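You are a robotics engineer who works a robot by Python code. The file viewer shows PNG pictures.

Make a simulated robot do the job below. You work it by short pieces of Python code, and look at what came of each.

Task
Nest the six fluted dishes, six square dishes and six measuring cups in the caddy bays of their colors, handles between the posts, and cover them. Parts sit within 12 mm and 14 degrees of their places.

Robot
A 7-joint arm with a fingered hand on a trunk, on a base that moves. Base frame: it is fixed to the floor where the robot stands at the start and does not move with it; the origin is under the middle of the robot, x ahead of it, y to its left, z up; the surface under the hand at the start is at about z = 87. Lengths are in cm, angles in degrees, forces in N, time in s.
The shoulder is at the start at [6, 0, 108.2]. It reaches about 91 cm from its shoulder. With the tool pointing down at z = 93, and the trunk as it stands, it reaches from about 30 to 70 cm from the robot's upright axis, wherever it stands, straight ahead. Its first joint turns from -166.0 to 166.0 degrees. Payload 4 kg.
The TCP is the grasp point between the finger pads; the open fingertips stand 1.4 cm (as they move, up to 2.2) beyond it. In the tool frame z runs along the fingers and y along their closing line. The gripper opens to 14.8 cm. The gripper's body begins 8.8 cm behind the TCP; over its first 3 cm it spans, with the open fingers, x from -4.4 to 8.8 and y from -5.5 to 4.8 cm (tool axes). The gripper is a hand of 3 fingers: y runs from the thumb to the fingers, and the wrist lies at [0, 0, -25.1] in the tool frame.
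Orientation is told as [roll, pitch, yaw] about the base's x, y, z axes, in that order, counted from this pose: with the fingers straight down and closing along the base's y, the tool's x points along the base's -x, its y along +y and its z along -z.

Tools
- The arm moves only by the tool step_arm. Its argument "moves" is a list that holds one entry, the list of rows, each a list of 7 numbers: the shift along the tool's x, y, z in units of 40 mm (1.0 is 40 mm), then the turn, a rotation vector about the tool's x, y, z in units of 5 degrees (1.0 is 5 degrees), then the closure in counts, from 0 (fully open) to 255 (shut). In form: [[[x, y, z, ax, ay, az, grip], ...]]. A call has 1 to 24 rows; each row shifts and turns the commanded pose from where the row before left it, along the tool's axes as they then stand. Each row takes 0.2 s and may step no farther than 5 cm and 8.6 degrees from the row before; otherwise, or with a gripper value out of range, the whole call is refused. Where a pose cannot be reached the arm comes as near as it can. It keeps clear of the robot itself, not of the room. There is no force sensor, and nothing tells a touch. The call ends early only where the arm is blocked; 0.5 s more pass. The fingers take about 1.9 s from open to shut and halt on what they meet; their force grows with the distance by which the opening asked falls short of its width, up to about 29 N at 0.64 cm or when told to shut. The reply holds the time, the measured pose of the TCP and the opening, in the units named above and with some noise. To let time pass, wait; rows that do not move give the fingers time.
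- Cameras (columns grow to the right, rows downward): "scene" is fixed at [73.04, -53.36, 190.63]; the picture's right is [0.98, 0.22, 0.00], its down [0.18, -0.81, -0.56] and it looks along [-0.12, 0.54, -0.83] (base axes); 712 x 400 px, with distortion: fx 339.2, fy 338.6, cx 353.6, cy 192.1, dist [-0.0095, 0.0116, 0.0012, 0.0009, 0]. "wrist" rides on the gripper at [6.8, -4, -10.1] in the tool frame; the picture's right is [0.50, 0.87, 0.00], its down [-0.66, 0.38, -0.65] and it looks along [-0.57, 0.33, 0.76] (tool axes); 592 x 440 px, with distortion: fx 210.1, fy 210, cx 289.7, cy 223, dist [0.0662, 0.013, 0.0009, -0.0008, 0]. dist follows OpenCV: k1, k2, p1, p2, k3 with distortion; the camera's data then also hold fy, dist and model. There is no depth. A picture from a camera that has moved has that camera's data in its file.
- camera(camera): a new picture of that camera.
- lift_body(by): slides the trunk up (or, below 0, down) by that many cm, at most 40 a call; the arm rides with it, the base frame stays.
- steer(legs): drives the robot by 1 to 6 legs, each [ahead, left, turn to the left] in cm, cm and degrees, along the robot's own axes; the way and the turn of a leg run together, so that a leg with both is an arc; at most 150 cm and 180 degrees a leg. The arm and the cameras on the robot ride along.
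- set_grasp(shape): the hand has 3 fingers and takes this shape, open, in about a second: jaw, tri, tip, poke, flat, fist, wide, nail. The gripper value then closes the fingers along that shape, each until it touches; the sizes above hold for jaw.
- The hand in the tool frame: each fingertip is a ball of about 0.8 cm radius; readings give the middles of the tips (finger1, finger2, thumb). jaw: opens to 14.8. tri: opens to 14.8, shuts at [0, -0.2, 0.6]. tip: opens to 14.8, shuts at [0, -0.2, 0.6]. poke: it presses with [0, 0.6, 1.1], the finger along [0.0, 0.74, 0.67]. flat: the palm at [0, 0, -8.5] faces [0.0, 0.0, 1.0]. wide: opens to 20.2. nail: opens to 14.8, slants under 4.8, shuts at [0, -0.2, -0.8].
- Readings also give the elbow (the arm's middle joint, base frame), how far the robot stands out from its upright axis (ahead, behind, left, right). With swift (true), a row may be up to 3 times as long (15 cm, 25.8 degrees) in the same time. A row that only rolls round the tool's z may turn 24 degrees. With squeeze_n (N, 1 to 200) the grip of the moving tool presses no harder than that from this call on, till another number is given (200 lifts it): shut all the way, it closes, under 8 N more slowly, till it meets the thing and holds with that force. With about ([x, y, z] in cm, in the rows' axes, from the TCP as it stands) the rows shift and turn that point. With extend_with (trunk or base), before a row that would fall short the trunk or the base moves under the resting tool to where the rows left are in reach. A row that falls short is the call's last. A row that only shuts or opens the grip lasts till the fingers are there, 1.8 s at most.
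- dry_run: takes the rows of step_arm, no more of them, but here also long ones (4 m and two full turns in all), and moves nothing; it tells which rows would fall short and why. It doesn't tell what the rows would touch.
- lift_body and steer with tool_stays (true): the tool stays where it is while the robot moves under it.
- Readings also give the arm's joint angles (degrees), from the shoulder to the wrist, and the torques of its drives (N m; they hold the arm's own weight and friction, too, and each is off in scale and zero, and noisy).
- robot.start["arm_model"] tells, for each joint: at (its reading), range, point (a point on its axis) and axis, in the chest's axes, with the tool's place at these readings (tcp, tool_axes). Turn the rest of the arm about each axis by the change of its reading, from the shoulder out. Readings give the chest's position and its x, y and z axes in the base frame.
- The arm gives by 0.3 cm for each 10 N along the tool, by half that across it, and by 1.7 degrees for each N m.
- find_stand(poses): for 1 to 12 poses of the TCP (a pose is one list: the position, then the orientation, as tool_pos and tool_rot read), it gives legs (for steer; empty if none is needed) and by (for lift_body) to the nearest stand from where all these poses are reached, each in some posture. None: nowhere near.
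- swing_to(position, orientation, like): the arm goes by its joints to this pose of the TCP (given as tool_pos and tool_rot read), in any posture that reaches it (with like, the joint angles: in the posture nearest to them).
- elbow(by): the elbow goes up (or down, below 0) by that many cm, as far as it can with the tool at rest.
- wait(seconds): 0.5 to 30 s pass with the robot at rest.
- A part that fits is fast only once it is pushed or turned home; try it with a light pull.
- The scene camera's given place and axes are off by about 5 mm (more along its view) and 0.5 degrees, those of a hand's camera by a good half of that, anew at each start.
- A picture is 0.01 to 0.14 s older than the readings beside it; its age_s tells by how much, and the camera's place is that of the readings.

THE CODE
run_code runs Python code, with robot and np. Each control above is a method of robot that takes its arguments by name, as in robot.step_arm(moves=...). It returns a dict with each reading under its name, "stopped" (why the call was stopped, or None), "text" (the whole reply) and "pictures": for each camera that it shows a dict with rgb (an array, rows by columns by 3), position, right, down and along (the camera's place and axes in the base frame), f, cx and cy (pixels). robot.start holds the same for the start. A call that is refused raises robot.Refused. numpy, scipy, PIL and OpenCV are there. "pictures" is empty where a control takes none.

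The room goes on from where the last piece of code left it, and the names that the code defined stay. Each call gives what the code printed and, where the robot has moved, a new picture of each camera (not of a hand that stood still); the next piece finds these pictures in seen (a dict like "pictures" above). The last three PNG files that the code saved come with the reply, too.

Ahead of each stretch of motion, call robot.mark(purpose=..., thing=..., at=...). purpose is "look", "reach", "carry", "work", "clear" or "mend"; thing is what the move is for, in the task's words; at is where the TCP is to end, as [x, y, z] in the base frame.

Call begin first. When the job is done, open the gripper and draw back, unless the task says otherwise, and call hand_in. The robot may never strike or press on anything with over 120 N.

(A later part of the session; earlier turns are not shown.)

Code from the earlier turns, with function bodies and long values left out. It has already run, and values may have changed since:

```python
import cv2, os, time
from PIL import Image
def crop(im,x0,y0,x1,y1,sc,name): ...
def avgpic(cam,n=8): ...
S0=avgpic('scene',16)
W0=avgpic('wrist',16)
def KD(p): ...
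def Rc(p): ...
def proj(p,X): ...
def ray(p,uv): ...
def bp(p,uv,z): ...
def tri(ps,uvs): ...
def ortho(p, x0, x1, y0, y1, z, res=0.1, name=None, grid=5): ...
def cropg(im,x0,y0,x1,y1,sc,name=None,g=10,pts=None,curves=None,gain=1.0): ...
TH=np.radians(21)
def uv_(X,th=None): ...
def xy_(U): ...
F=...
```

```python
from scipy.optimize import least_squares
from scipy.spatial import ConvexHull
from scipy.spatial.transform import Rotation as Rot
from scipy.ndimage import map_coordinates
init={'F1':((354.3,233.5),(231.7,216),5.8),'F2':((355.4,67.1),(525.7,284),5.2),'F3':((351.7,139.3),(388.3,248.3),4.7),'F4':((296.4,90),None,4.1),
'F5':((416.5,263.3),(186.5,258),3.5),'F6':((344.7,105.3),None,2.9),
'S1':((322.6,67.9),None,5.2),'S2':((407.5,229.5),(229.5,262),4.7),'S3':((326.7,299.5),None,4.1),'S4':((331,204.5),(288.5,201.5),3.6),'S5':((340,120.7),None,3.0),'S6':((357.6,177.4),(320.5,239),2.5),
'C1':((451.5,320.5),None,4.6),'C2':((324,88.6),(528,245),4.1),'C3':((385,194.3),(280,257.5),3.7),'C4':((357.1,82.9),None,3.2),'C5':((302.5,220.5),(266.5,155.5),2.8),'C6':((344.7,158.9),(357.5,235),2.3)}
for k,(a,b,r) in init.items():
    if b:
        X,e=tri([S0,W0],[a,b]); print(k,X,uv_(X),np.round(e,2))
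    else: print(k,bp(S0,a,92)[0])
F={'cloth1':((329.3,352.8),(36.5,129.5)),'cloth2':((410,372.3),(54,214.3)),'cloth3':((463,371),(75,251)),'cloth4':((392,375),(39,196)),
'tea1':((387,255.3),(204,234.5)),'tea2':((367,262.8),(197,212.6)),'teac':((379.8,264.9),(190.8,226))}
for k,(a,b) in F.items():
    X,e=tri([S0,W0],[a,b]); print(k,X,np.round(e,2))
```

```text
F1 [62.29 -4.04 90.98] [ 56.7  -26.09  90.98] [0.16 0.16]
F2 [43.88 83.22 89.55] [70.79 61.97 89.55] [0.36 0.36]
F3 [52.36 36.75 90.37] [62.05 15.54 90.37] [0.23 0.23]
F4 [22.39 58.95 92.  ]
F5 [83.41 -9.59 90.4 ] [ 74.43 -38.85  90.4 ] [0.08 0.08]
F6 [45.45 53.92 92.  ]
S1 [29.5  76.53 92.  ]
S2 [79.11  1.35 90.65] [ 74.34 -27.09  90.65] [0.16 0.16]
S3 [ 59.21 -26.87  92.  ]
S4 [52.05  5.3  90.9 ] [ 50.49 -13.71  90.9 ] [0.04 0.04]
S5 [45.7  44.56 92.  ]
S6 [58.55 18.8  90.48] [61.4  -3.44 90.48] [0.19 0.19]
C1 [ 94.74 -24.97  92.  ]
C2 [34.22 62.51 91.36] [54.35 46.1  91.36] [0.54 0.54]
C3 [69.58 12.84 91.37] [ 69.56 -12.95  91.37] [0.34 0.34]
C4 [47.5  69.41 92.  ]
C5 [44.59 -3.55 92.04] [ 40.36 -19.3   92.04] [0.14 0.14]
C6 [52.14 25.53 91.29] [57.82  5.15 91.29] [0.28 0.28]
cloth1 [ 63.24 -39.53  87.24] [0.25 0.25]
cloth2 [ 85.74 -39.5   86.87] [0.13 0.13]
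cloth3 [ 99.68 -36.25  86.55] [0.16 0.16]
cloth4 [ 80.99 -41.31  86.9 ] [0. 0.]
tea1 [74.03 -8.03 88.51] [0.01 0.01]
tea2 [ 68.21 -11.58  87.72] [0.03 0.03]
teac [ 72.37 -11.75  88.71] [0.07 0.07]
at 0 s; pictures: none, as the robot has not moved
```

```python
def outline(kind,r,ang,n=72,cr=0.5):
    t=np.linspace(0,2*np.pi,n,endpoint=False)
    if kind!='S': return np.c_[r*np.cos(t),r*np.sin(t)]
    e=PEXP[0]
    rr=r/(np.abs(np.cos(t))**e+np.abs(np.sin(t))**e)**(1/e)
    return np.c_[rr*np.cos(t+ang),rr*np.sin(t+ang)]
PEXP=[4.0]
def rings(k,o,zb,n=72):
    # o: x,y,rt,rb,h,ang
    top=np.c_[outline(k[0],o[2],o[5],n)+o[:2],np.full(n,zb+o[4])]
    bot=np.c_[outline(k[0],o[3],o[5],n)+o[:2],np.full(n,zb)]
    return top,bot
def corr(p,c,wrist=False):
    # c: shift (cm) and turn (deg) in the camera's own axes
    R=Rc(p); q=dict(p); q['position']=p['position']+R@c[:3]
    R2=R@Rot.from_rotvec(np.radians(c[3:6])).as_matrix()
    q['right'],q['down'],q['along']=R2.T; return q
def hull(p,k,o,zb):
    t,b=rings(k,o,zb); P=proj(p,np.r_[t,b]); return P[ConvexHull(P).vertices]
def sdist(H,Q):
    # signed distance of points Q from convex ccw polygon H
    E=np.roll(H,-1,0)-H; N=np.c_[E[:,1],-E[:,0]]; N/=np.linalg.norm(N,axis=1,keepdims=True)+1e-12
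    return ((Q@N.T)-(H*N).sum(1)).max(1)
def samp(im,P):
    return np.stack([map_coordinates(im[...,c],[P[...,1],P[...,0]],order=1,mode='nearest') for c in range(im.shape[2])],-1)
def resample(H,step):
    C=np.r_[H,H[:1]]; s=np.r_[0,np.cumsum(np.linalg.norm(np.diff(C,axis=0),axis=1))]
    t=np.arange(0,s[-1],step); f=lambda t:np.c_[np.interp(t%s[-1],s,C[:,0]),np.interp(t%s[-1],s,C[:,1])]
    P=f(t); T=f(t+1)-f(t-1); T/=np.linalg.norm(T,axis=1,keepdims=True)
    return P,np.c_[T[:,1],-T[:,0]]
def objness(kind,c):
    R,G,B=c[...,0],c[...,1],c[...,2]
    if kind=='F': return B-0.68*R
    if kind=='C': return 0.75*R-G
    return B-0.62*R
def iswood(c):
    R,G,B=c[...,0]+1e-3,c[...,1],c[...,2]
    return (G/R>0.62)&(G/R<0.90)&(B/R>0.40)&(B/R<0.76)&(R>35)
def edges(p,k,H,w=3.0,step=1.5,mask=None):
    P,N=resample(H,step); s=np.arange(-w-1.5,w+1.51,0.25)
    Q=P[:,None]+N[:,None]*s[None,:,None]
    im=p.get('rgbf',p['rgb']).astype(np.float32)
    c=samp(im,Q); out=[]
    for i in range(len(P)):
        if not(3<P[i,0]<im.shape[1]-4 and 3<P[i,1]<im.shape[0]-4): continue
        if mask is not None and mask[int(P[i,1]),int(P[i,0])]: continue
        if not iswood(c[i,-1]): continue
        if k[0]=='C': f=objness('C',c[i])
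        elif k[0]=='F': f=c[i,:,2]*0.6-c[i,:,0]
        else: f=c[i,:,2]*0.9-c[i,:,0]
        g=np.convolve(f[:-4]-f[4:],np.ones(3)/3,'same'); ss=s[2:-2]
        ok=np.abs(ss)<=w; j=np.argmax(np.where(ok,g,-1e9))
        if g[j]<4 or j in(0,len(g)-1) or abs(ss[j])>=w-0.1: continue
        a,b=max(0,j-3),min(len(g),j+4); ww=np.clip(g[a:b]-0.6*g[j],0,None)
        out.append(P[i]+N[i]*(ww*ss[a:b]).sum()/ww.sum())
    return np.array(out).reshape(-1,2)
O={}
angs={'S1':20,'S2':20,'S3':42,'S4':0,'S5':5,'S6':45}
for k,(a,b,r) in init.items():
    h={'F':3.8,'S':3.9,'C':4.8}[k[0]]
    X=bp(S0,a,87+h)[0]
    O[k]=np.array([X[0],X[1],r,r*{'F':.62,'S':.82,'C':.86}[k[0]],h,np.radians(angs.get(k,0))])
# finger mask in the first wrist picture
mW=np.zeros((440,592),np.uint8)
cv2.fillPoly(mW,[np.array([(90,125),(125,105),(168,135),(156,225),(195,345),(300,330),(420,340),(380,335),(412,230),(403,135),(440,108),(478,130),(502,200),(492,440),(60,440),(62,200)]),np.array([(270,345),(272,268),(303,268),(305,345)])],1)
cv2.fillPoly(mW,[np.array([(170,130),(160,225),(198,325),(268,325),(270,266),(305,266),(308,325),(378,325),(408,230),(400,130)])],0)
cS=np.zeros(6); cW=np.zeros(6); ZT=87.0
views=[dict(p=S0,cam='S',objs=list(O),mask=None),dict(p=W0,cam='W',objs=[k for k in O if init[k][1] or k=='F4'],mask=mW)]
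pts=[(F['cloth1'],0.2),(F['cloth2'],0.2),(F['cloth3'],0.2),(F['cloth4'],0.2)]
def cam(v,cS_=None,cW_=None): 
    return corr(v['p'],(cS if cS_ is None else cS_) if v['cam']=='S' else (cW if cW_ is None else cW_))
def measure(w):
    for v in views:
        p=cam(v); v['E']={k:edges(v['p'],k,hull(p,k,O[k],ZT),w,mask=v['mask']) for k in v['objs']}
def joint():
    global cS,cW,ZT
    ks=list(O); x0=np.r_[cS,cW,ZT,PEXP[0],np.concatenate([O[k] for k in ks])]
    def res(x):
        a,b,z=x[:6],x[6:12],x[12]; PEXP[0]=x[13]; oo={k:x[14+6*i:20+6*i] for i,k in enumerate(ks)}
        r=[a/[.4,.4,.6,.4,.4,.4],b/[.22,.22,.3,.22,.22,.22],[(z-87)/.4,(x[13]-4)/1]]
        cs=[cam(v,a,b) for v in views]
        for v,p in zip(views,cs):
            for k,E in v['E'].items():
                if len(E):
                    d=sdist(hull(p,k,oo[k],z),E)/0.6; r.append(np.sign(d)*np.sqrt(np.log1p(d*d*2)/2))
        for (ua,ub),hz in pts:
            r.append((proj(cs[1],bp(cs[0],ua,z+hz))[0]-ub)/1.0)
        for t in 'FSC':
            A=np.array([oo[t+str(i)] for i in range(1,7)])
            r+= [np.diff(A[:,4],2)/0.04,np.diff(A[:,3],2)/0.1,np.diff(A[:,2],2)/0.15,(A[:,3]/A[:,2]-{'F':.62,'S':.82,'C':.86}[t])/.15]
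            if t!='S': r.append(A[:,5])
        return np.concatenate([np.ravel(q) for q in r])
    s=least_squares(res,x0,max_nfev=12); x=s.x
    cS,cW,ZT=x[:6],x[6:12],x[12]; PEXP[0]=x[13]
    for i,k in enumerate(ks): O[k]=x[14+6*i:20+6*i].copy()
t0=time.time()
for w in (4,3,2):
    measure(w); joint()
print(time.time()-t0,cS,cW,ZT,PEXP)
for k in O: print(k,O[k][:5],round(np.degrees(O[k][5]),1),uv_(O[k][:2]),[len(v['E'].get(k,[])) for v in views])
def show(v,box,sc,name):
    p=cam(v); cu=[];pp=[]
    for k in v['objs']:
        t,b=rings(k,O[k],ZT); H=hull(p,k,O[k],ZT); T=proj(p,t); cu+=[np.r_[H,H[:1]],np.r_[T,T[:1]]]
    return cropg(v['p']['rgb'],*box,sc,name,g=0,curves=cu)
show(views[0],(275,50,425,215),7,'a.png');show(views[0],(285,180,490,345),6,'b.png');show(views[1],(165,125,592,305),4,'c.png')
```

```text
74.12580132484436 [ 0.15  0.15  0.48 -0.16  0.24 -0.11] [ 0.01  0.06 -0.25 -0.05  0.01  0.05] 86.7899963933847 [np.float64(3.6497470702905197)]
F1 [62.98 -3.84  6.18  4.07  3.87] 0.0 [ 57.42 -26.16] [76, 97]
F2 [44.45 81.99  5.66  3.86  3.79] -0.0 [70.88 60.62] [24, 69]
F3 [52.8  36.8   5.03  3.48  3.68] -0.0 [62.48 15.44] [43, 67]
F4 [22.2  60.55  4.35  2.98  3.58] -0.0 [42.42 48.57] [39, 54]
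F5 [83.98 -9.51  3.75  2.44  3.5 ] 0.0 [ 75.   -38.97] [50, 56]
F6 [45.53 55.62  3.2   1.9   3.41] 0.0 [62.44 35.61] [27, 0]
S1 [29.69 77.19  5.89  4.38  3.97] 23.8 [55.38 61.43] [19, 0]
S2 [79.54  1.42  5.25  3.66  3.86] -65.2 [ 74.77 -27.18] [71, 70]
S3 [ 59.65 -26.43   4.65   2.95   3.74] 55.8 [ 46.22 -46.05] [74, 0]
S4 [52.82  5.52  4.08  2.3   3.63] -1.4 [ 51.29 -13.77] [51, 77]
S5 [45.81 45.88  3.57  1.79  3.53] 4.2 [59.21 26.41] [28, 0]
S6 [58.99 19.03  2.96  1.31  3.43] 46.0 [61.9  -3.37] [36, 45]
C1 [ 95.49 -24.7    4.65   4.2    4.41] -0.0 [ 80.3  -57.28] [70, 0]
C2 [34.53 62.57  4.2   3.68  4.33] 0.0 [54.66 46.04] [41, 75]
C3 [70.22 12.82  3.74  3.2   4.24] 0.0 [ 70.15 -13.19] [44, 54]
C4 [47.96 69.89  3.29  2.81  4.16] 0.0 [69.82 48.06] [23, 0]
C5 [45.02 -3.42  2.86  2.4   4.08] -0.0 [ 40.8  -19.33] [36, 63]
C6 [52.66 25.88  2.43  1.87  4.  ] 0.0 [58.44  5.29] [27, 41]
at 0 s; pictures: a.png, b.png, c.png
```

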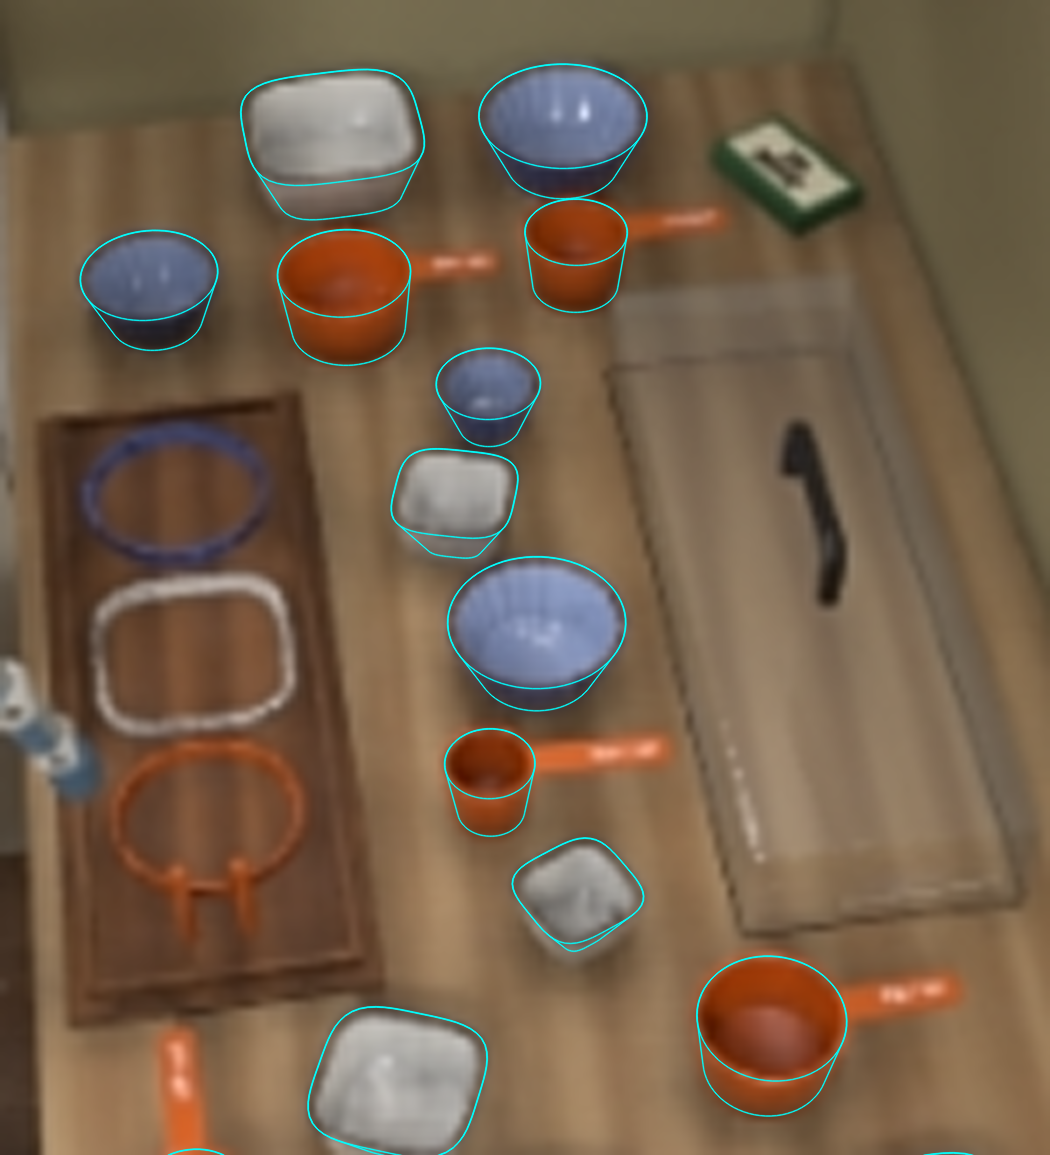

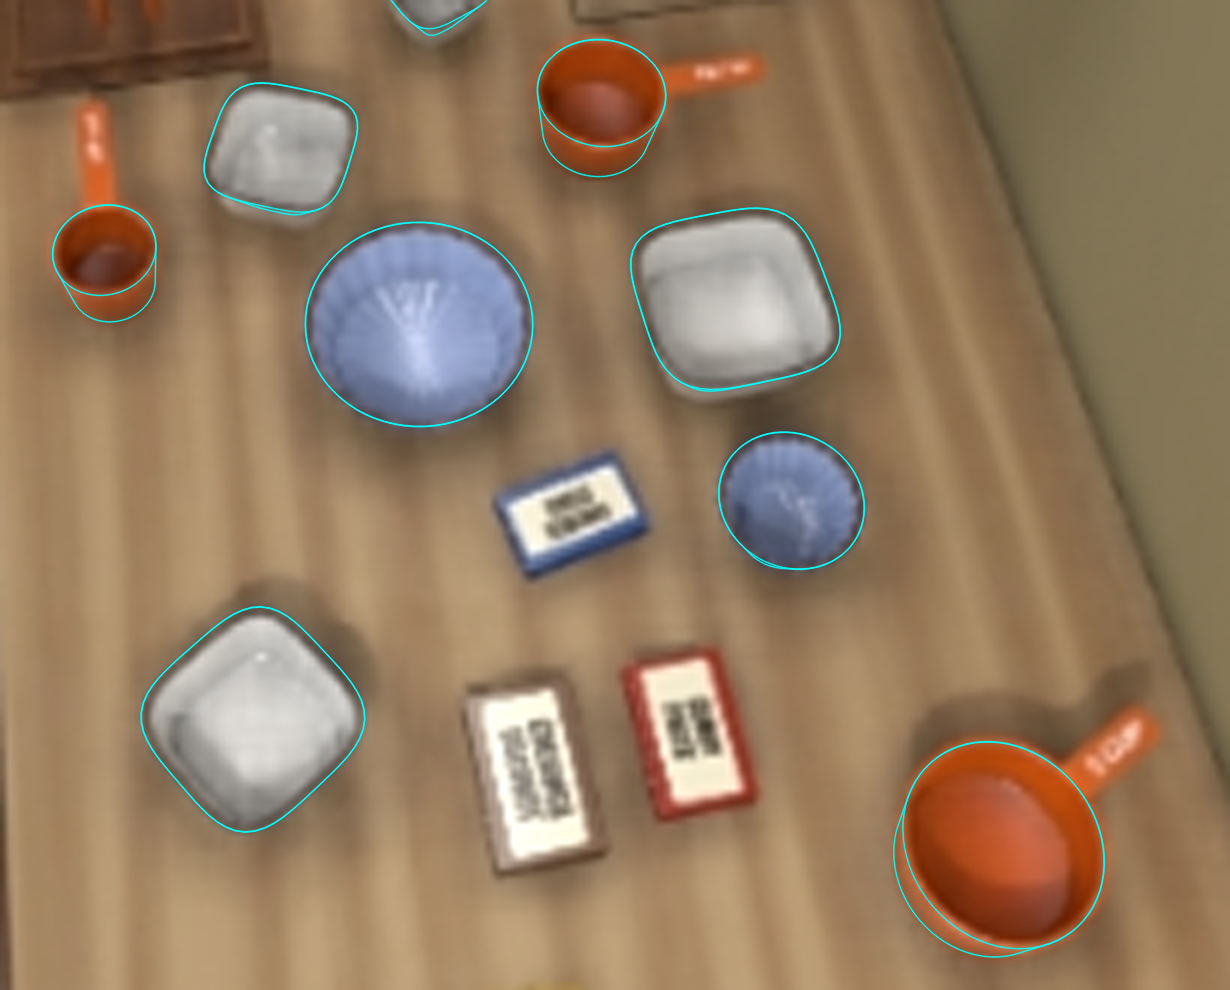

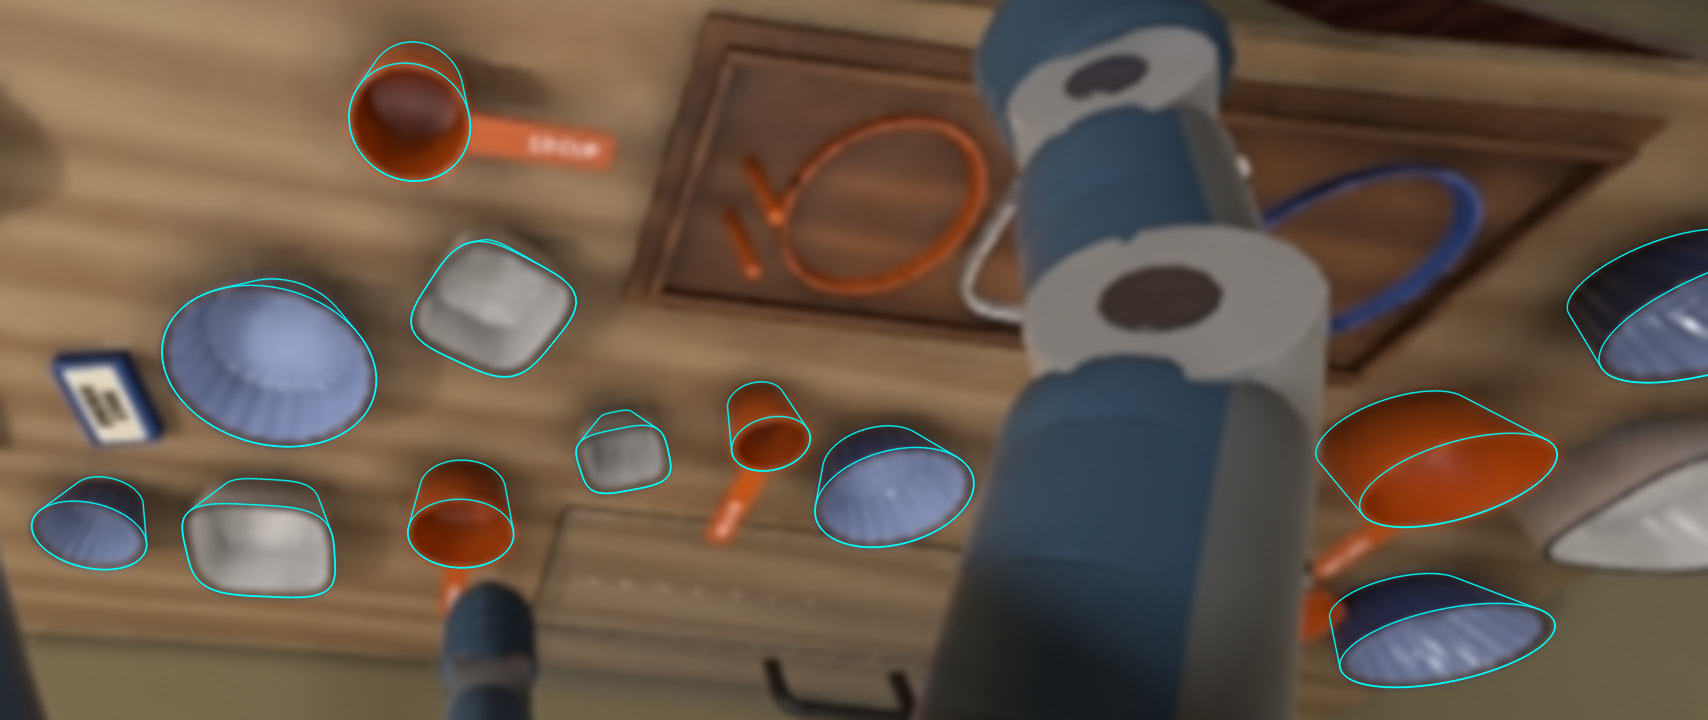

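```python
Sc=corr(S0,cS); Wc=corr(W0,cW)
for z in (3,15,25,35):
    print('base',z,bp(Sc,[(250,322),(266,305),(240,313),(210,297),(278,240),(260,223),(282,262),(270,295),(180,275)],z)[:,:2].round(0).tolist())
    print('    W',bp(Wc,[(344,53),(340,50),(310,41),(290,5),(370,47)],z)[:,:2].round(0).tolist())
for z in (60,80,100,120,140): print('pole',z,bp(Sc,[(185,140),(140,75),(102,15)],z)[:,:2].round(0).tolist())
def orthoT(p,u0,u1,v0,v1,z,res=0.05,name=None,grid=2,gain=1.0,marks=()):
    # right = -v ... seen from the robot: up = +u, left = +v
    us=np.arange(u1,u0,-res); vs=np.arange(v1,v0,-res)
    VV,UU=np.meshgrid(vs,us)
    X=xy_(np.c_[UU.ravel(),VV.ravel(),np.full(UU.size,z)])
    q=proj(p,X).astype(np.float32)
    q[((X-p['position'])@p['along'])<1]=-100
    im=cv2.remap(p['rgb'],q[:,0].reshape(UU.shape),q[:,1].reshape(UU.shape),cv2.INTER_CUBIC)
    im=np.clip(im.astype(np.float32)*gain,0,255).astype(np.uint8)
    T=lambda u,v:(int(round((v1-v)/res)),int(round((u1-u)/res)))
    if grid:
        for u in np.arange(np.ceil(u0/grid)*grid,u1,grid):
            cv2.putText(im,'%g'%u,(2,T(u,0)[1]+4),0,0.38,(255,255,0),1)
            for v in np.arange(np.ceil(v0/grid)*grid,v1,grid): cv2.circle(im,T(u,v),1,(0,255,0),-1)
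        for v in np.arange(np.ceil(v0/grid)*grid,v1,grid): cv2.putText(im,'%g'%v,(T(0,v)[0]-8,11),0,0.38,(255,255,0),1)
    for m in marks:
        m=np.atleast_2d(m)
        if len(m)==1: cv2.drawMarker(im,T(*m[0,:2]),(0,255,255),cv2.MARKER_CROSS,9,1)
        else: cv2.polylines(im,[np.round(np.c_[(v1-m[:,1])/res,(u1-m[:,0])/res]*16).astype(np.int32)],True,(0,255,255),1,cv2.LINE_AA,4)
    if name: Image.fromarray(im).save(name)
    return im
a=orthoT(Sc,31,54,-10,44,88.3,0.04,gain=1.4); b=orthoT(Wc,31,54,-10,44,88.3,0.04,gain=1.4)
Image.fromarray(np.r_[a,b]).save('a.png')
a=orthoT(Sc,64,92,-10,56,86.8,0.05,gain=1.3); b=orthoT(Wc,64,92,-10,56,86.8,0.05,gain=1.4)
Image.fromarray(np.r_[a,b]).save('b.png')
F2={'post1top':((299.8,174.0),(358.2,178.7)),'post2top':((308.5,173.0),(352.3,192.2)),
'post1b':((301.4,183.3),(351.5,164.3)),'post2b':((310,182.3),(346.8,177.5)),
'c1':((284.5,196.3),(341.5,127.5)),'c2':((329.5,191.3),(319.5,199.5)),'c3':((280,109.3),(581,154)),
'lidc':((381,183.5),(306,252)),'hfoot':((393.3,136),(358,290.3)),'htop':((394.7,129),(360.5,300.5))}
for k,(a,b) in F2.items():
    X,e=tri([Sc,Wc],[a,b]); print(k,X,uv_(X),np.round(e,2))
```

```text
base 3 [[11.0, -23.0], [17.0, -13.0], [4.0, -20.0], [-15.0, -16.0], [10.0, 25.0], [-5.0, 34.0], [17.0, 12.0], [17.0, -8.0], [-37.0, -8.0]]
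    W [[22.0, 17.0], [22.0, 15.0], [27.0, 2.0], [22.0, -11.0], [15.0, 26.0]]
base 15 [[15.0, -25.0], [20.0, -16.0], [9.0, -22.0], [-9.0, -18.0], [14.0, 20.0], [-0.0, 28.0], [20.0, 8.0], [20.0, -11.0], [-30.0, -11.0]]
    W [[23.0, 15.0], [23.0, 13.0], [27.0, 1.0], [23.0, -11.0], [16.0, 23.0]]
base 25 [[19.0, -27.0], [23.0, -18.0], [12.0, -24.0], [-5.0, -20.0], [17.0, 16.0], [4.0, 23.0], [23.0, 4.0], [23.0, -13.0], [-24.0, -13.0]]
    W [[23.0, 13.0], [23.0, 11.0], [27.0, -0.0], [23.0, -11.0], [17.0, 20.0]]
base 35 [[22.0, -29.0], [26.0, -20.0], [16.0, -26.0], [0.0, -22.0], [21.0, 12.0], [8.0, 19.0], [27.0, 1.0], [26.0, -15.0], [-18.0, -16.0]]
    W [[24.0, 11.0], [24.0, 9.0], [27.0, -1.0], [24.0, -10.0], [19.0, 17.0]]
pole 60 [[-37.0, 45.0], [-89.0, 87.0], [-152.0, 141.0]]
pole 80 [[-20.0, 30.0], [-64.0, 65.0], [-117.0, 111.0]]
pole 100 [[-3.0, 15.0], [-39.0, 44.0], [-83.0, 81.0]]
pole 120 [[14.0, -1.0], [-14.0, 22.0], [-48.0, 51.0]]
pole 140 [[31.0, -16.0], [11.0, 1.0], [-13.0, 22.0]]
post1top [39.35 13.36 93.47] [41.52 -1.63 93.47] [0.02 0.02]
post2top [42.23 14.47 93.44] [44.61 -1.63 93.44] [0.04 0.04]
post1b [39.22 13.26 87.76] [41.37 -1.67 87.76] [0.07 0.07]
post2b [42.14 14.52 87.58] [44.54 -1.54 87.58] [0.05 0.05]
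c1 [34.69  6.98 86.96] [34.89 -5.92 86.96] [0.01 0.01]
c2 [50.11 12.75 87.07] [51.35 -6.05 87.07] [0.14 0.14]
c3 [17.77 50.19 86.59] [34.57 40.49 86.59] [0.05 0.05]
lidc [67.9  20.34 87.06] [70.68 -5.34 87.06] [0.15 0.15]
hfoot [68.93 39.43 93.28] [78.48 12.11 93.28] [0.32 0.32]
htop [69.09 39.65 96.62] [78.71 12.26 96.62] [0.11 0.11]
at 0 s; pictures: a.png, b.png
```

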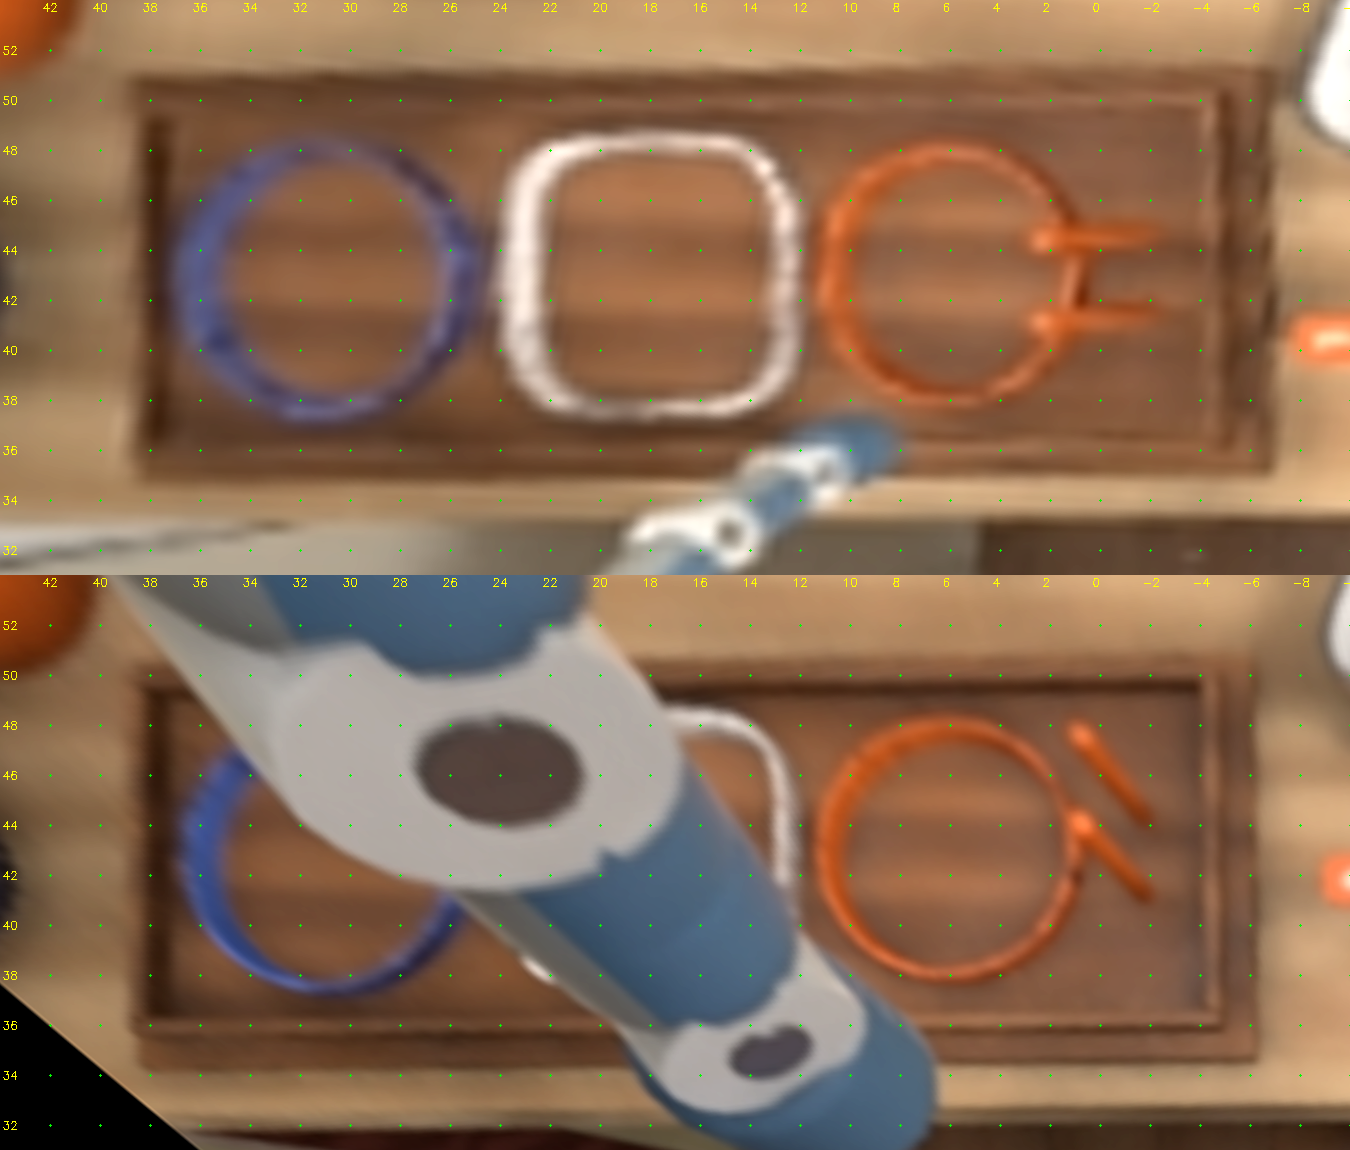

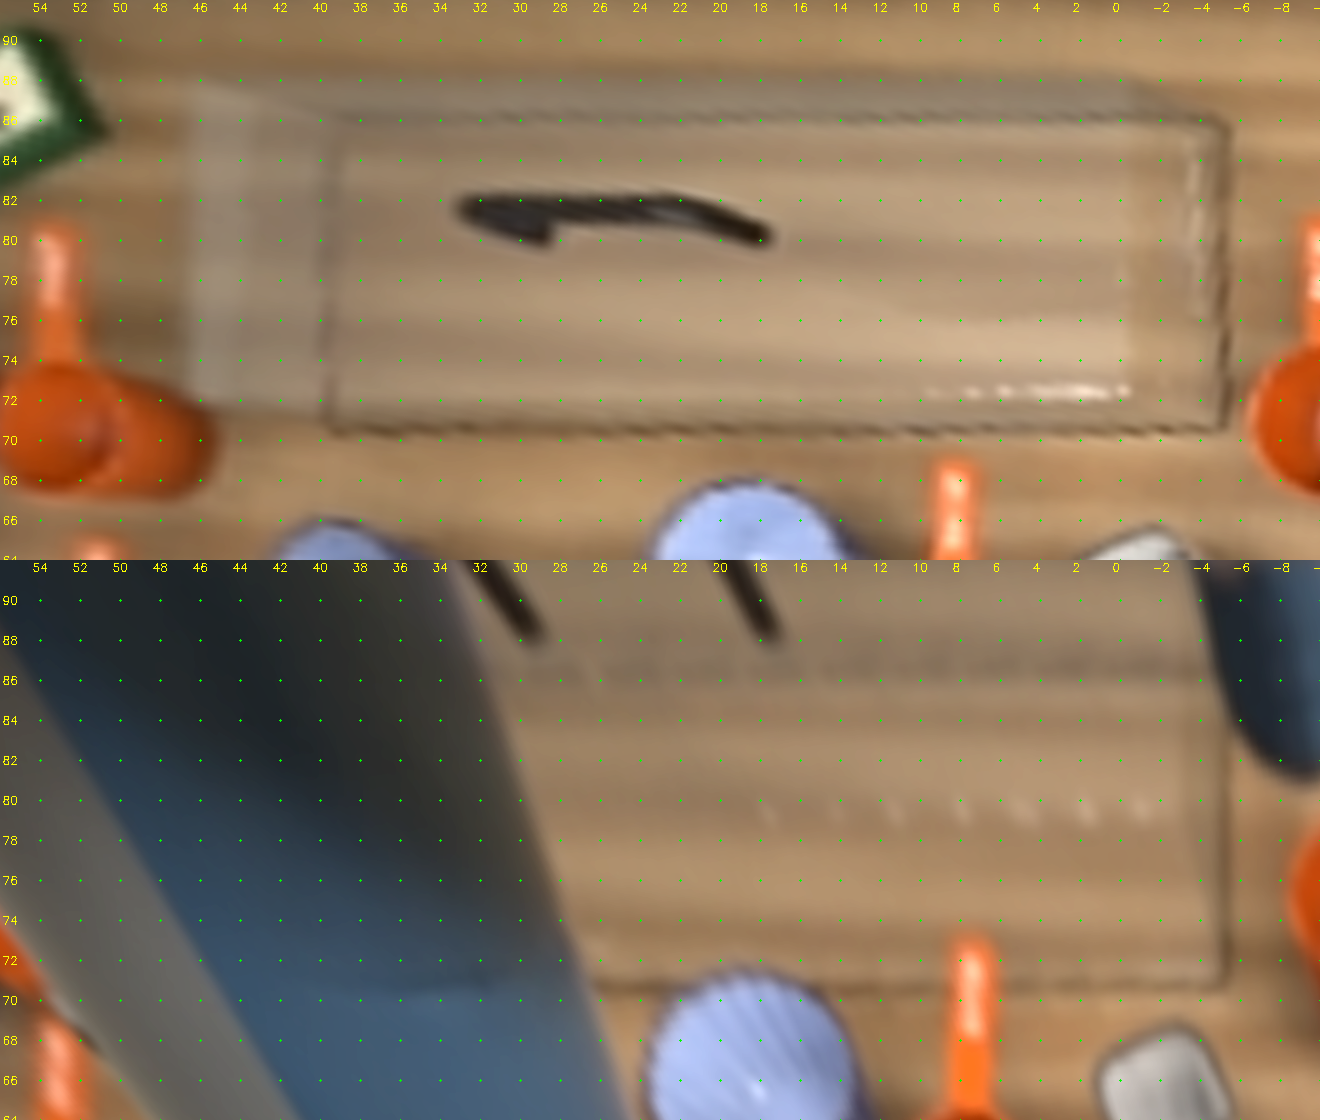

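```python
R0=np.diag([-1.,1,-1])
def Rm(rpy): return Rot.from_euler('xyz',rpy,degrees=True).as_matrix()@R0
def rpy_(R): return Rot.from_matrix(R@R0.T).as_euler('xyz',degrees=True)
ST=dict(robot.start); LOG=[]
def pose(): return np.array(ST['tool_pos'],float),Rm(ST['tool_rot'])
P,R=pose()
for n,(a,b) in {'tip':((285.6,160),(287,281)),'k1':((282,156),(287,295)),'k2':((275.5,149.5),(287,329))}.items():
    X,e=tri([Sc,Wc],[a,b]); t=R.T@(X-P); print(n,t,np.hypot(*t[:2]),np.round(e,2))
print(proj(Sc,P+np.array(ST['fingertips'])@R.T),proj(Wc,P+np.array(ST['fingertips'])@R.T))
def upd(r,show=True):
    global ST
    ST={k:v for k,v in r.items() if k!='pictures'}; LOG.append(ST)
    if show: print('t',r['time_s'],'pos',r['tool_pos'],'uv',uv_(r['tool_pos'])[:2],'rot',r['tool_rot'],'w',r['grip_width'],'stop',r['stopped'],'\n  tips',r['fingertips'],'q',r['joint angles'],'base',r['robot x, y, heading'],'trunk',r['trunk travel left (down, up)'])
    return r
GR=[0]
def g_(w): return float(np.clip(255*(1-w/14.8),0,255))
def rounded(W,rad):
    W=[np.array(w,float) for w in W]; out=[W[0]]
    for i in range(1,len(W)-1):
        a,b,c=W[i-1:i+2]; la,lc=np.linalg.norm(a-b),np.linalg.norm(c-b)
        ra=min(rad,la*(0.5 if i>1 else 0.75)); rc=min(rad*2,lc*(0.5 if i<len(W)-2 else 0.75))
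        ra=min(rad*2,la*(0.5 if i>1 else 0.75))
        p0=b+(a-b)/max(la,1e-9)*ra; p2=b+(c-b)/max(lc,1e-9)*rc
        for t in np.linspace(0,1,25): out.append((1-t)**2*p0+2*t*(1-t)*b+t*t*p2)
    out.append(W[-1]); out=np.array(out)
    s=np.r_[0,np.cumsum(np.linalg.norm(np.diff(out,axis=0),axis=1)+1e-9)]
    ss=np.linspace(0,s[-1],600); return np.stack([np.interp(ss,s,out[:,i]) for i in range(3)],1),ss
def smooth(x): x=np.clip(x,0,1); return x*x*(3-2*x)
def plan(W,R1=None,g1=None,rad=3,vmax=4.4,acc=1.3,v0=0.6,v1=0.5,s0=0.0,s1=0.0,gs=None,dyaw=None,start=None,wmax=7.8):
    """poses along a rounded path; the turn runs from s0 cm after the start to s1 cm before the end"""
    P,R=start if start else pose(); R1=R if R1 is None else R1
    C,s=rounded([P]+list(W),rad); L=s[-1]
    x=np.clip((s-s0)/max(L-s0-s1,1e-6),0,1); f=0.5*x+0.5*smooth(x)
    if dyaw is None: dyaw=(rpy_(R1)[2]-rpy_(R)[2]+180)%360-180
    Rz=lambda a:Rot.from_euler('z',a,degrees=True).as_matrix()
    rv=Rot.from_matrix((Rz(dyaw)@R).T@R1).as_rotvec()
    ang=np.hypot(abs(dyaw),np.degrees(np.linalg.norm(rv)))
    v=np.minimum(vmax,np.minimum(np.sqrt(v0**2+2*acc*s),np.sqrt(v1**2+2*acc*0.7*(L-s))))
    v=np.minimum(v,wmax/np.maximum(ang*np.gradient(f,s),1e-9))
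    t=np.r_[0,np.cumsum(np.diff(s)/(0.5*(v[1:]+v[:-1])))]; n=max(1,int(np.ceil(t[-1])))
    si=np.interp(np.arange(1,n+1)/n*t[-1],t,s); g0=GR[0]; g1=g0 if g1 is None else g1
    ga,gb=gs if gs else (s0,s1); out=[]
    for q in si:
        ff=np.interp(q,s,f); gg=np.clip((q-ga)/max(L-ga-gb,1e-6),0,1)
        out.append((np.array([np.interp(q,s,C[:,i]) for i in range(3)]),Rz(dyaw*ff)@R@Rot.from_rotvec(rv*ff).as_matrix(),g0+(g1-g0)*gg))
    return out
def rows(ps,start=None):
    P,R=start if start else pose(); out=[]
    for p,r,g in ps:
        out.append([float(a) for a in np.r_[R.T@(p-P)/4,np.degrees(Rot.from_matrix(R.T@r).as_rotvec())/5]]+[int(round(g))]); P,R=p,r
    return out
def run(ps,**kw):
    rr=rows(ps); r=None
    nc=int(np.ceil(len(rr)/24)); sz=int(np.ceil(len(rr)/nc))
    for i in range(0,len(rr),sz):
        r=robot.step_arm(moves=[rr[i:i+sz]],**kw); GR[0]=rr[i:i+sz][-1][6]
        upd(r,show=(i+sz>=len(rr) or r['stopped']))
        if r['stopped']: raise RuntimeError('stopped: '+str(r['stopped']))
    return r
def dry(ps):
    rr=rows(ps)
    if len(rr)>24: rr=rows([ps[int(round(i))] for i in np.linspace(0,len(ps)-1,24)])
    r=robot.dry_run(moves=[rr]); return r['text']
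F1=O['F1']
ps=plan([[F1[0]-2,F1[1],104],[F1[0],F1[1],97]],Rm([0,0,-25]),0)
print(len(ps),dry(ps))
print(dry([(np.array([F1[0],F1[1],90.5]),Rm([0,0,-25]),0),(np.array([28.8,44.4,100]),Rm([0,0,0]),0),(np.array([28.8,44.4,91]),Rm([0,0,0]),0)]))
cropg(S0['rgb'],215,125,300,205,10,'a.png')
```

```text
tip [-7.56  3.89  0.68] 8.501242389343647 [0.04 0.04]
k1 [-6.95  3.6  -1.12] 7.823858215671094 [0.01 0.01]
k2 [-5.93  3.02 -4.2 ] 6.658006685867588 [0.03 0.03]
[[235.5  150.39]
 [284.12 158.9 ]
 [241.52 190.75]] [[435.09 136.56]
 [291.07 279.2 ]
 [147.63 135.43]]
12 every row is in reach
fingertips at the last pose, as now bent (base frame): [[58.3, 2.7, 96.4], [71.2, -3.3, 96.4], [59.6, -11.4, 96.4]]
every row is in reach
fingertips at the last pose, as now bent (base frame): [[21.8, 48.4, 90.4], [36.0, 48.4, 90.4], [28.9, 36.1, 90.4]]
at 0 s; pictures: scene, wrist, a.png
```

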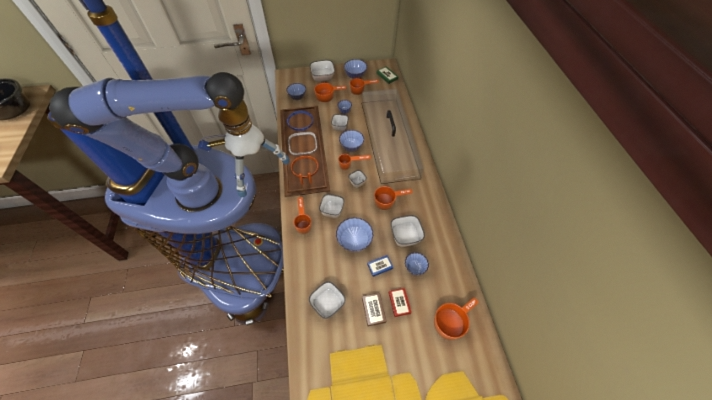

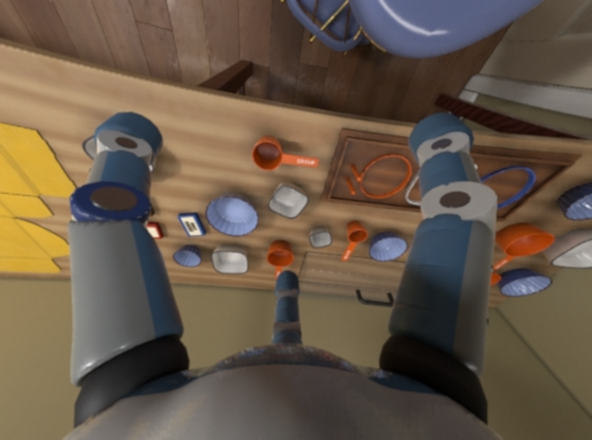

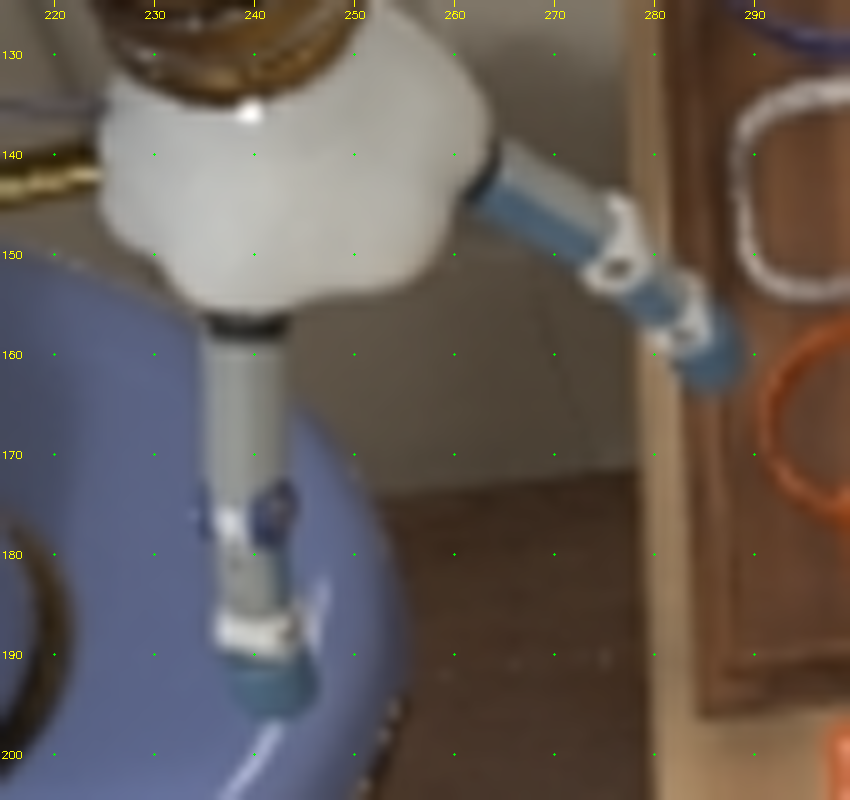

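```python
robot.mark(purpose='reach',thing='largest fluted dish',at=[float(F1[0]),float(F1[1]),90.7])
ps=plan([[F1[0]-1,F1[1],106],[F1[0],F1[1],97]],Rm([0,0,15]),g_(14.4),rad=6,s1=2)
run(ps)
W1=avgpic('wrist',6); S1p=avgpic('scene',6)
views.append(dict(p=W1,cam='W',objs=list(O),mask=None))
show(views[-1],(0,0,592,440),2.5,'a.png')
```

```text
t 3.0 pos [62.9, -4.13, 97.03] uv [ 57.24 -26.4 ] rot [0.0, 0.0, 15.1] w 14.54 stop None 
  tips [[6.98, 4.04, 0.64], [-7.01, 3.99, 0.55], [-0.01, -8.06, 0.59]] q [-146.1, -56.8, -118.7, 68.1, -48.1, 80.2, -83.2] base [0.1, 0.32, 0.2] trunk [-51.7, 7.3]
at 3 s; pictures: scene, wrist, a.png
```

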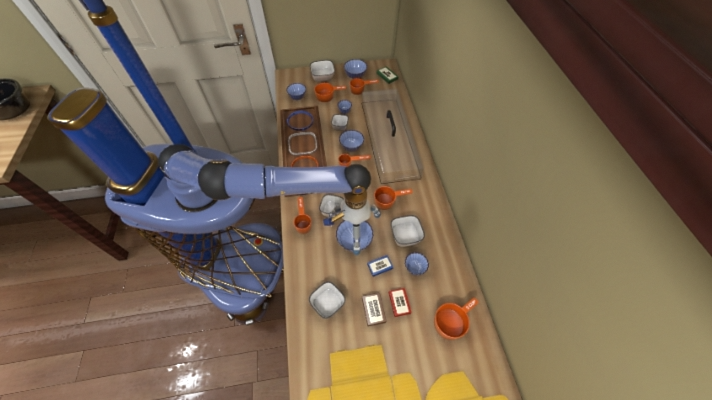

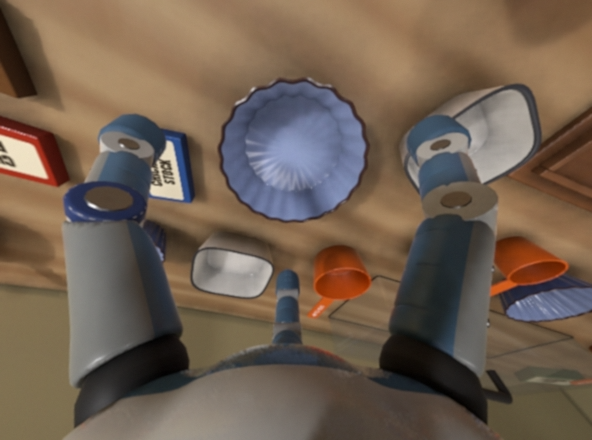

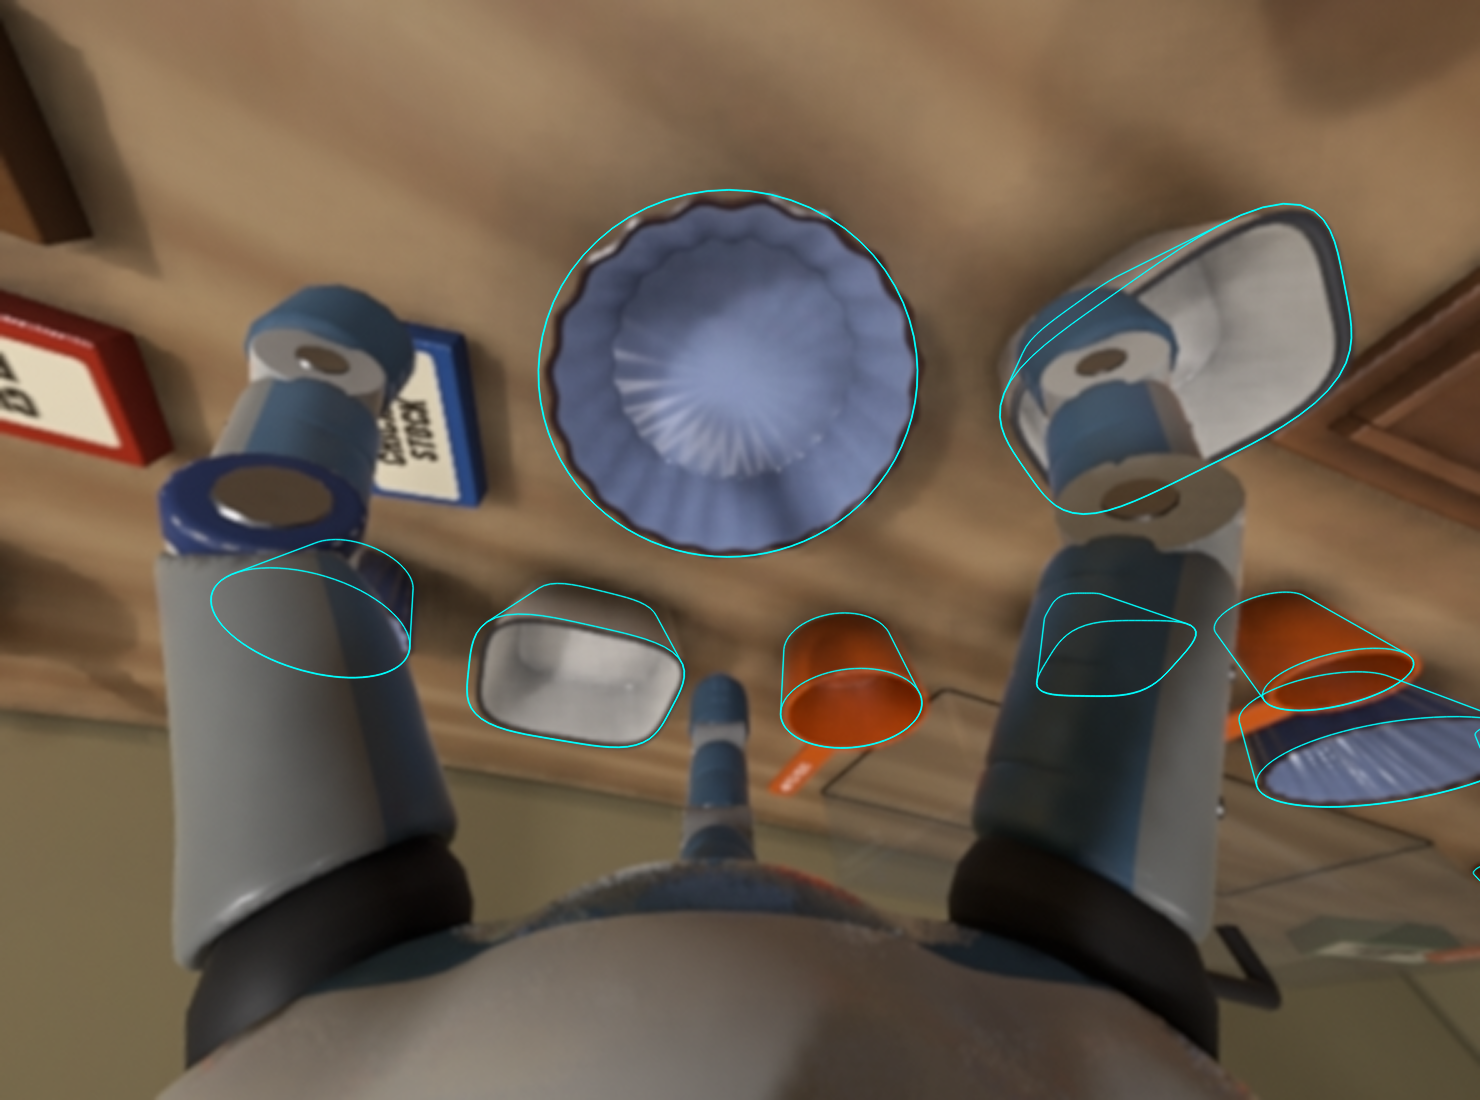

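```python
am=robot.start['arm_model']; AX=np.array(am['axis']); PT=np.array(am['point']); AT=np.array(am['at']); RG=np.array(am['range'])
def fk(q,chest=None,allp=False):
    T=np.eye(4); ps=[]
    for i in range(7):
        ps.append(T[:3,:3]@PT[i]+T[:3,3])
        Ri=Rot.from_rotvec(AX[i]/np.linalg.norm(AX[i])*np.radians(q[i]-AT[i])).as_matrix()
        Ti=np.eye(4); Ti[:3,:3]=Ri; Ti[:3,3]=PT[i]-Ri@PT[i]; T=T@Ti
    c,A=chest if chest else (np.array(ST['chest position']),np.array(ST['chest axes']).T)
    p=c+A@(T[:3,:3]@am['tcp']+T[:3,3]); R=A@T[:3,:3]@np.array(am['tool_axes']).T
    return (p,R,[c+A@x for x in ps]) if allp else (p,R)
def ik(P,R,q0,chest=None):
    q0=np.array(q0,float)
    def f(q):
        p,r=fk(q,chest); return np.r_[p-P,np.degrees(Rot.from_matrix(r.T@R).as_rotvec()),(q-q0)*0.002]
    s=least_squares(f,np.clip(q0,RG[:,0]+.1,RG[:,1]-.1),bounds=(RG[:,0],RG[:,1])); return s.x,np.abs(s.fun[:6]).max()
p,r=fk(ST['joint angles']); print(p,rpy_(r),ST['elbow'],ST['stands out'])
print([robot.camera(camera='wrist')['pictures']['wrist']['position'] for i in range(4)])
BB=xy_([42.8,31.1]); print(BB)
ps=plan([[F1[0],F1[1],102],[BB[0],BB[1],102],[BB[0],BB[1],93]],Rm([0,0,30]))
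print(len(ps),dry(ps))
qn,e=ik(np.array([BB[0],BB[1],100]),Rm([0,0,30]),[-63,40,0,85,0,55,-50]); print(qn,e)
q0=np.array(ST['joint angles'])
for t in np.linspace(0,1,9):
    p,r,js=fk(q0+(qn-q0)*t,allp=True); print(round(t,2),p,rpy_(r),js[3])
```

```text
[62.87 -4.09 97.03] [ 0.04 -0.08 14.96] [31.94, -13.58, 125.22] [69.9, 28.5, 33.7, 26.1]
[array([ 57.4 ,  -9.6 , 107.04]), array([ 57.4 ,  -9.6 , 107.04]), array([ 57.4 ,  -9.6 , 107.04]), array([ 57.4 ,  -9.6 , 107.04])]
[28.81 44.37]
19 would fall short: row 11, 12, 13, 14, 15, 16, 17, 18 (row 11: joint 1 at its end (1 is at the shoulder); short by 1.1 cm and 0.0 degrees; another posture of the arm reaches the last pose; with extend_with the robot looks for a place from which the rows are in reach)
fingertips at the last pose, as now bent (base frame): [[21.0, 44.6, 92.4], [33.1, 51.5, 92.4], [33.0, 37.7, 92.4]]
[-61.66  28.51   1.38  87.61  -0.75  63.88 -56.8 ] 7.69581894033422e-05
0.0 [62.87 -4.09 97.03] [ 0.04 -0.08 14.96] [ 31.84 -13.56 125.14]
0.12 [ 62.72  -1.54 111.65] [  5.32 -15.14  11.26] [ 26.12 -14.86 130.88]
0.25 [ 59.1    3.03 124.55] [  7.75 -27.43  10.67] [ 20.04 -13.83 135.64]
0.38 [ 53.33  10.4  133.14] [  6.42 -35.79  14.13] [ 14.53 -10.54 139.17]
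0.5 [ 47.27  19.92 135.74] [  1.84 -38.8   20.98] [ 10.45  -5.43 141.29]
0.62 [ 42.16  29.73 132.04] [ -2.99 -35.76  28.01] [  8.37   0.76 141.95]
0.75 [ 38.07  37.72 123.19] [ -5.06 -27.36  32.02] [  8.55   7.13 141.19]
0.88 [ 34.03  42.56 111.53] [ -3.78 -15.04  32.35] [ 10.89  12.8  139.14]
1.0 [ 28.81  44.37 100.  ] [-0. -0. 30.] [ 14.96  17.03 136.03]
at 3 s; pictures: scene, wrist
```

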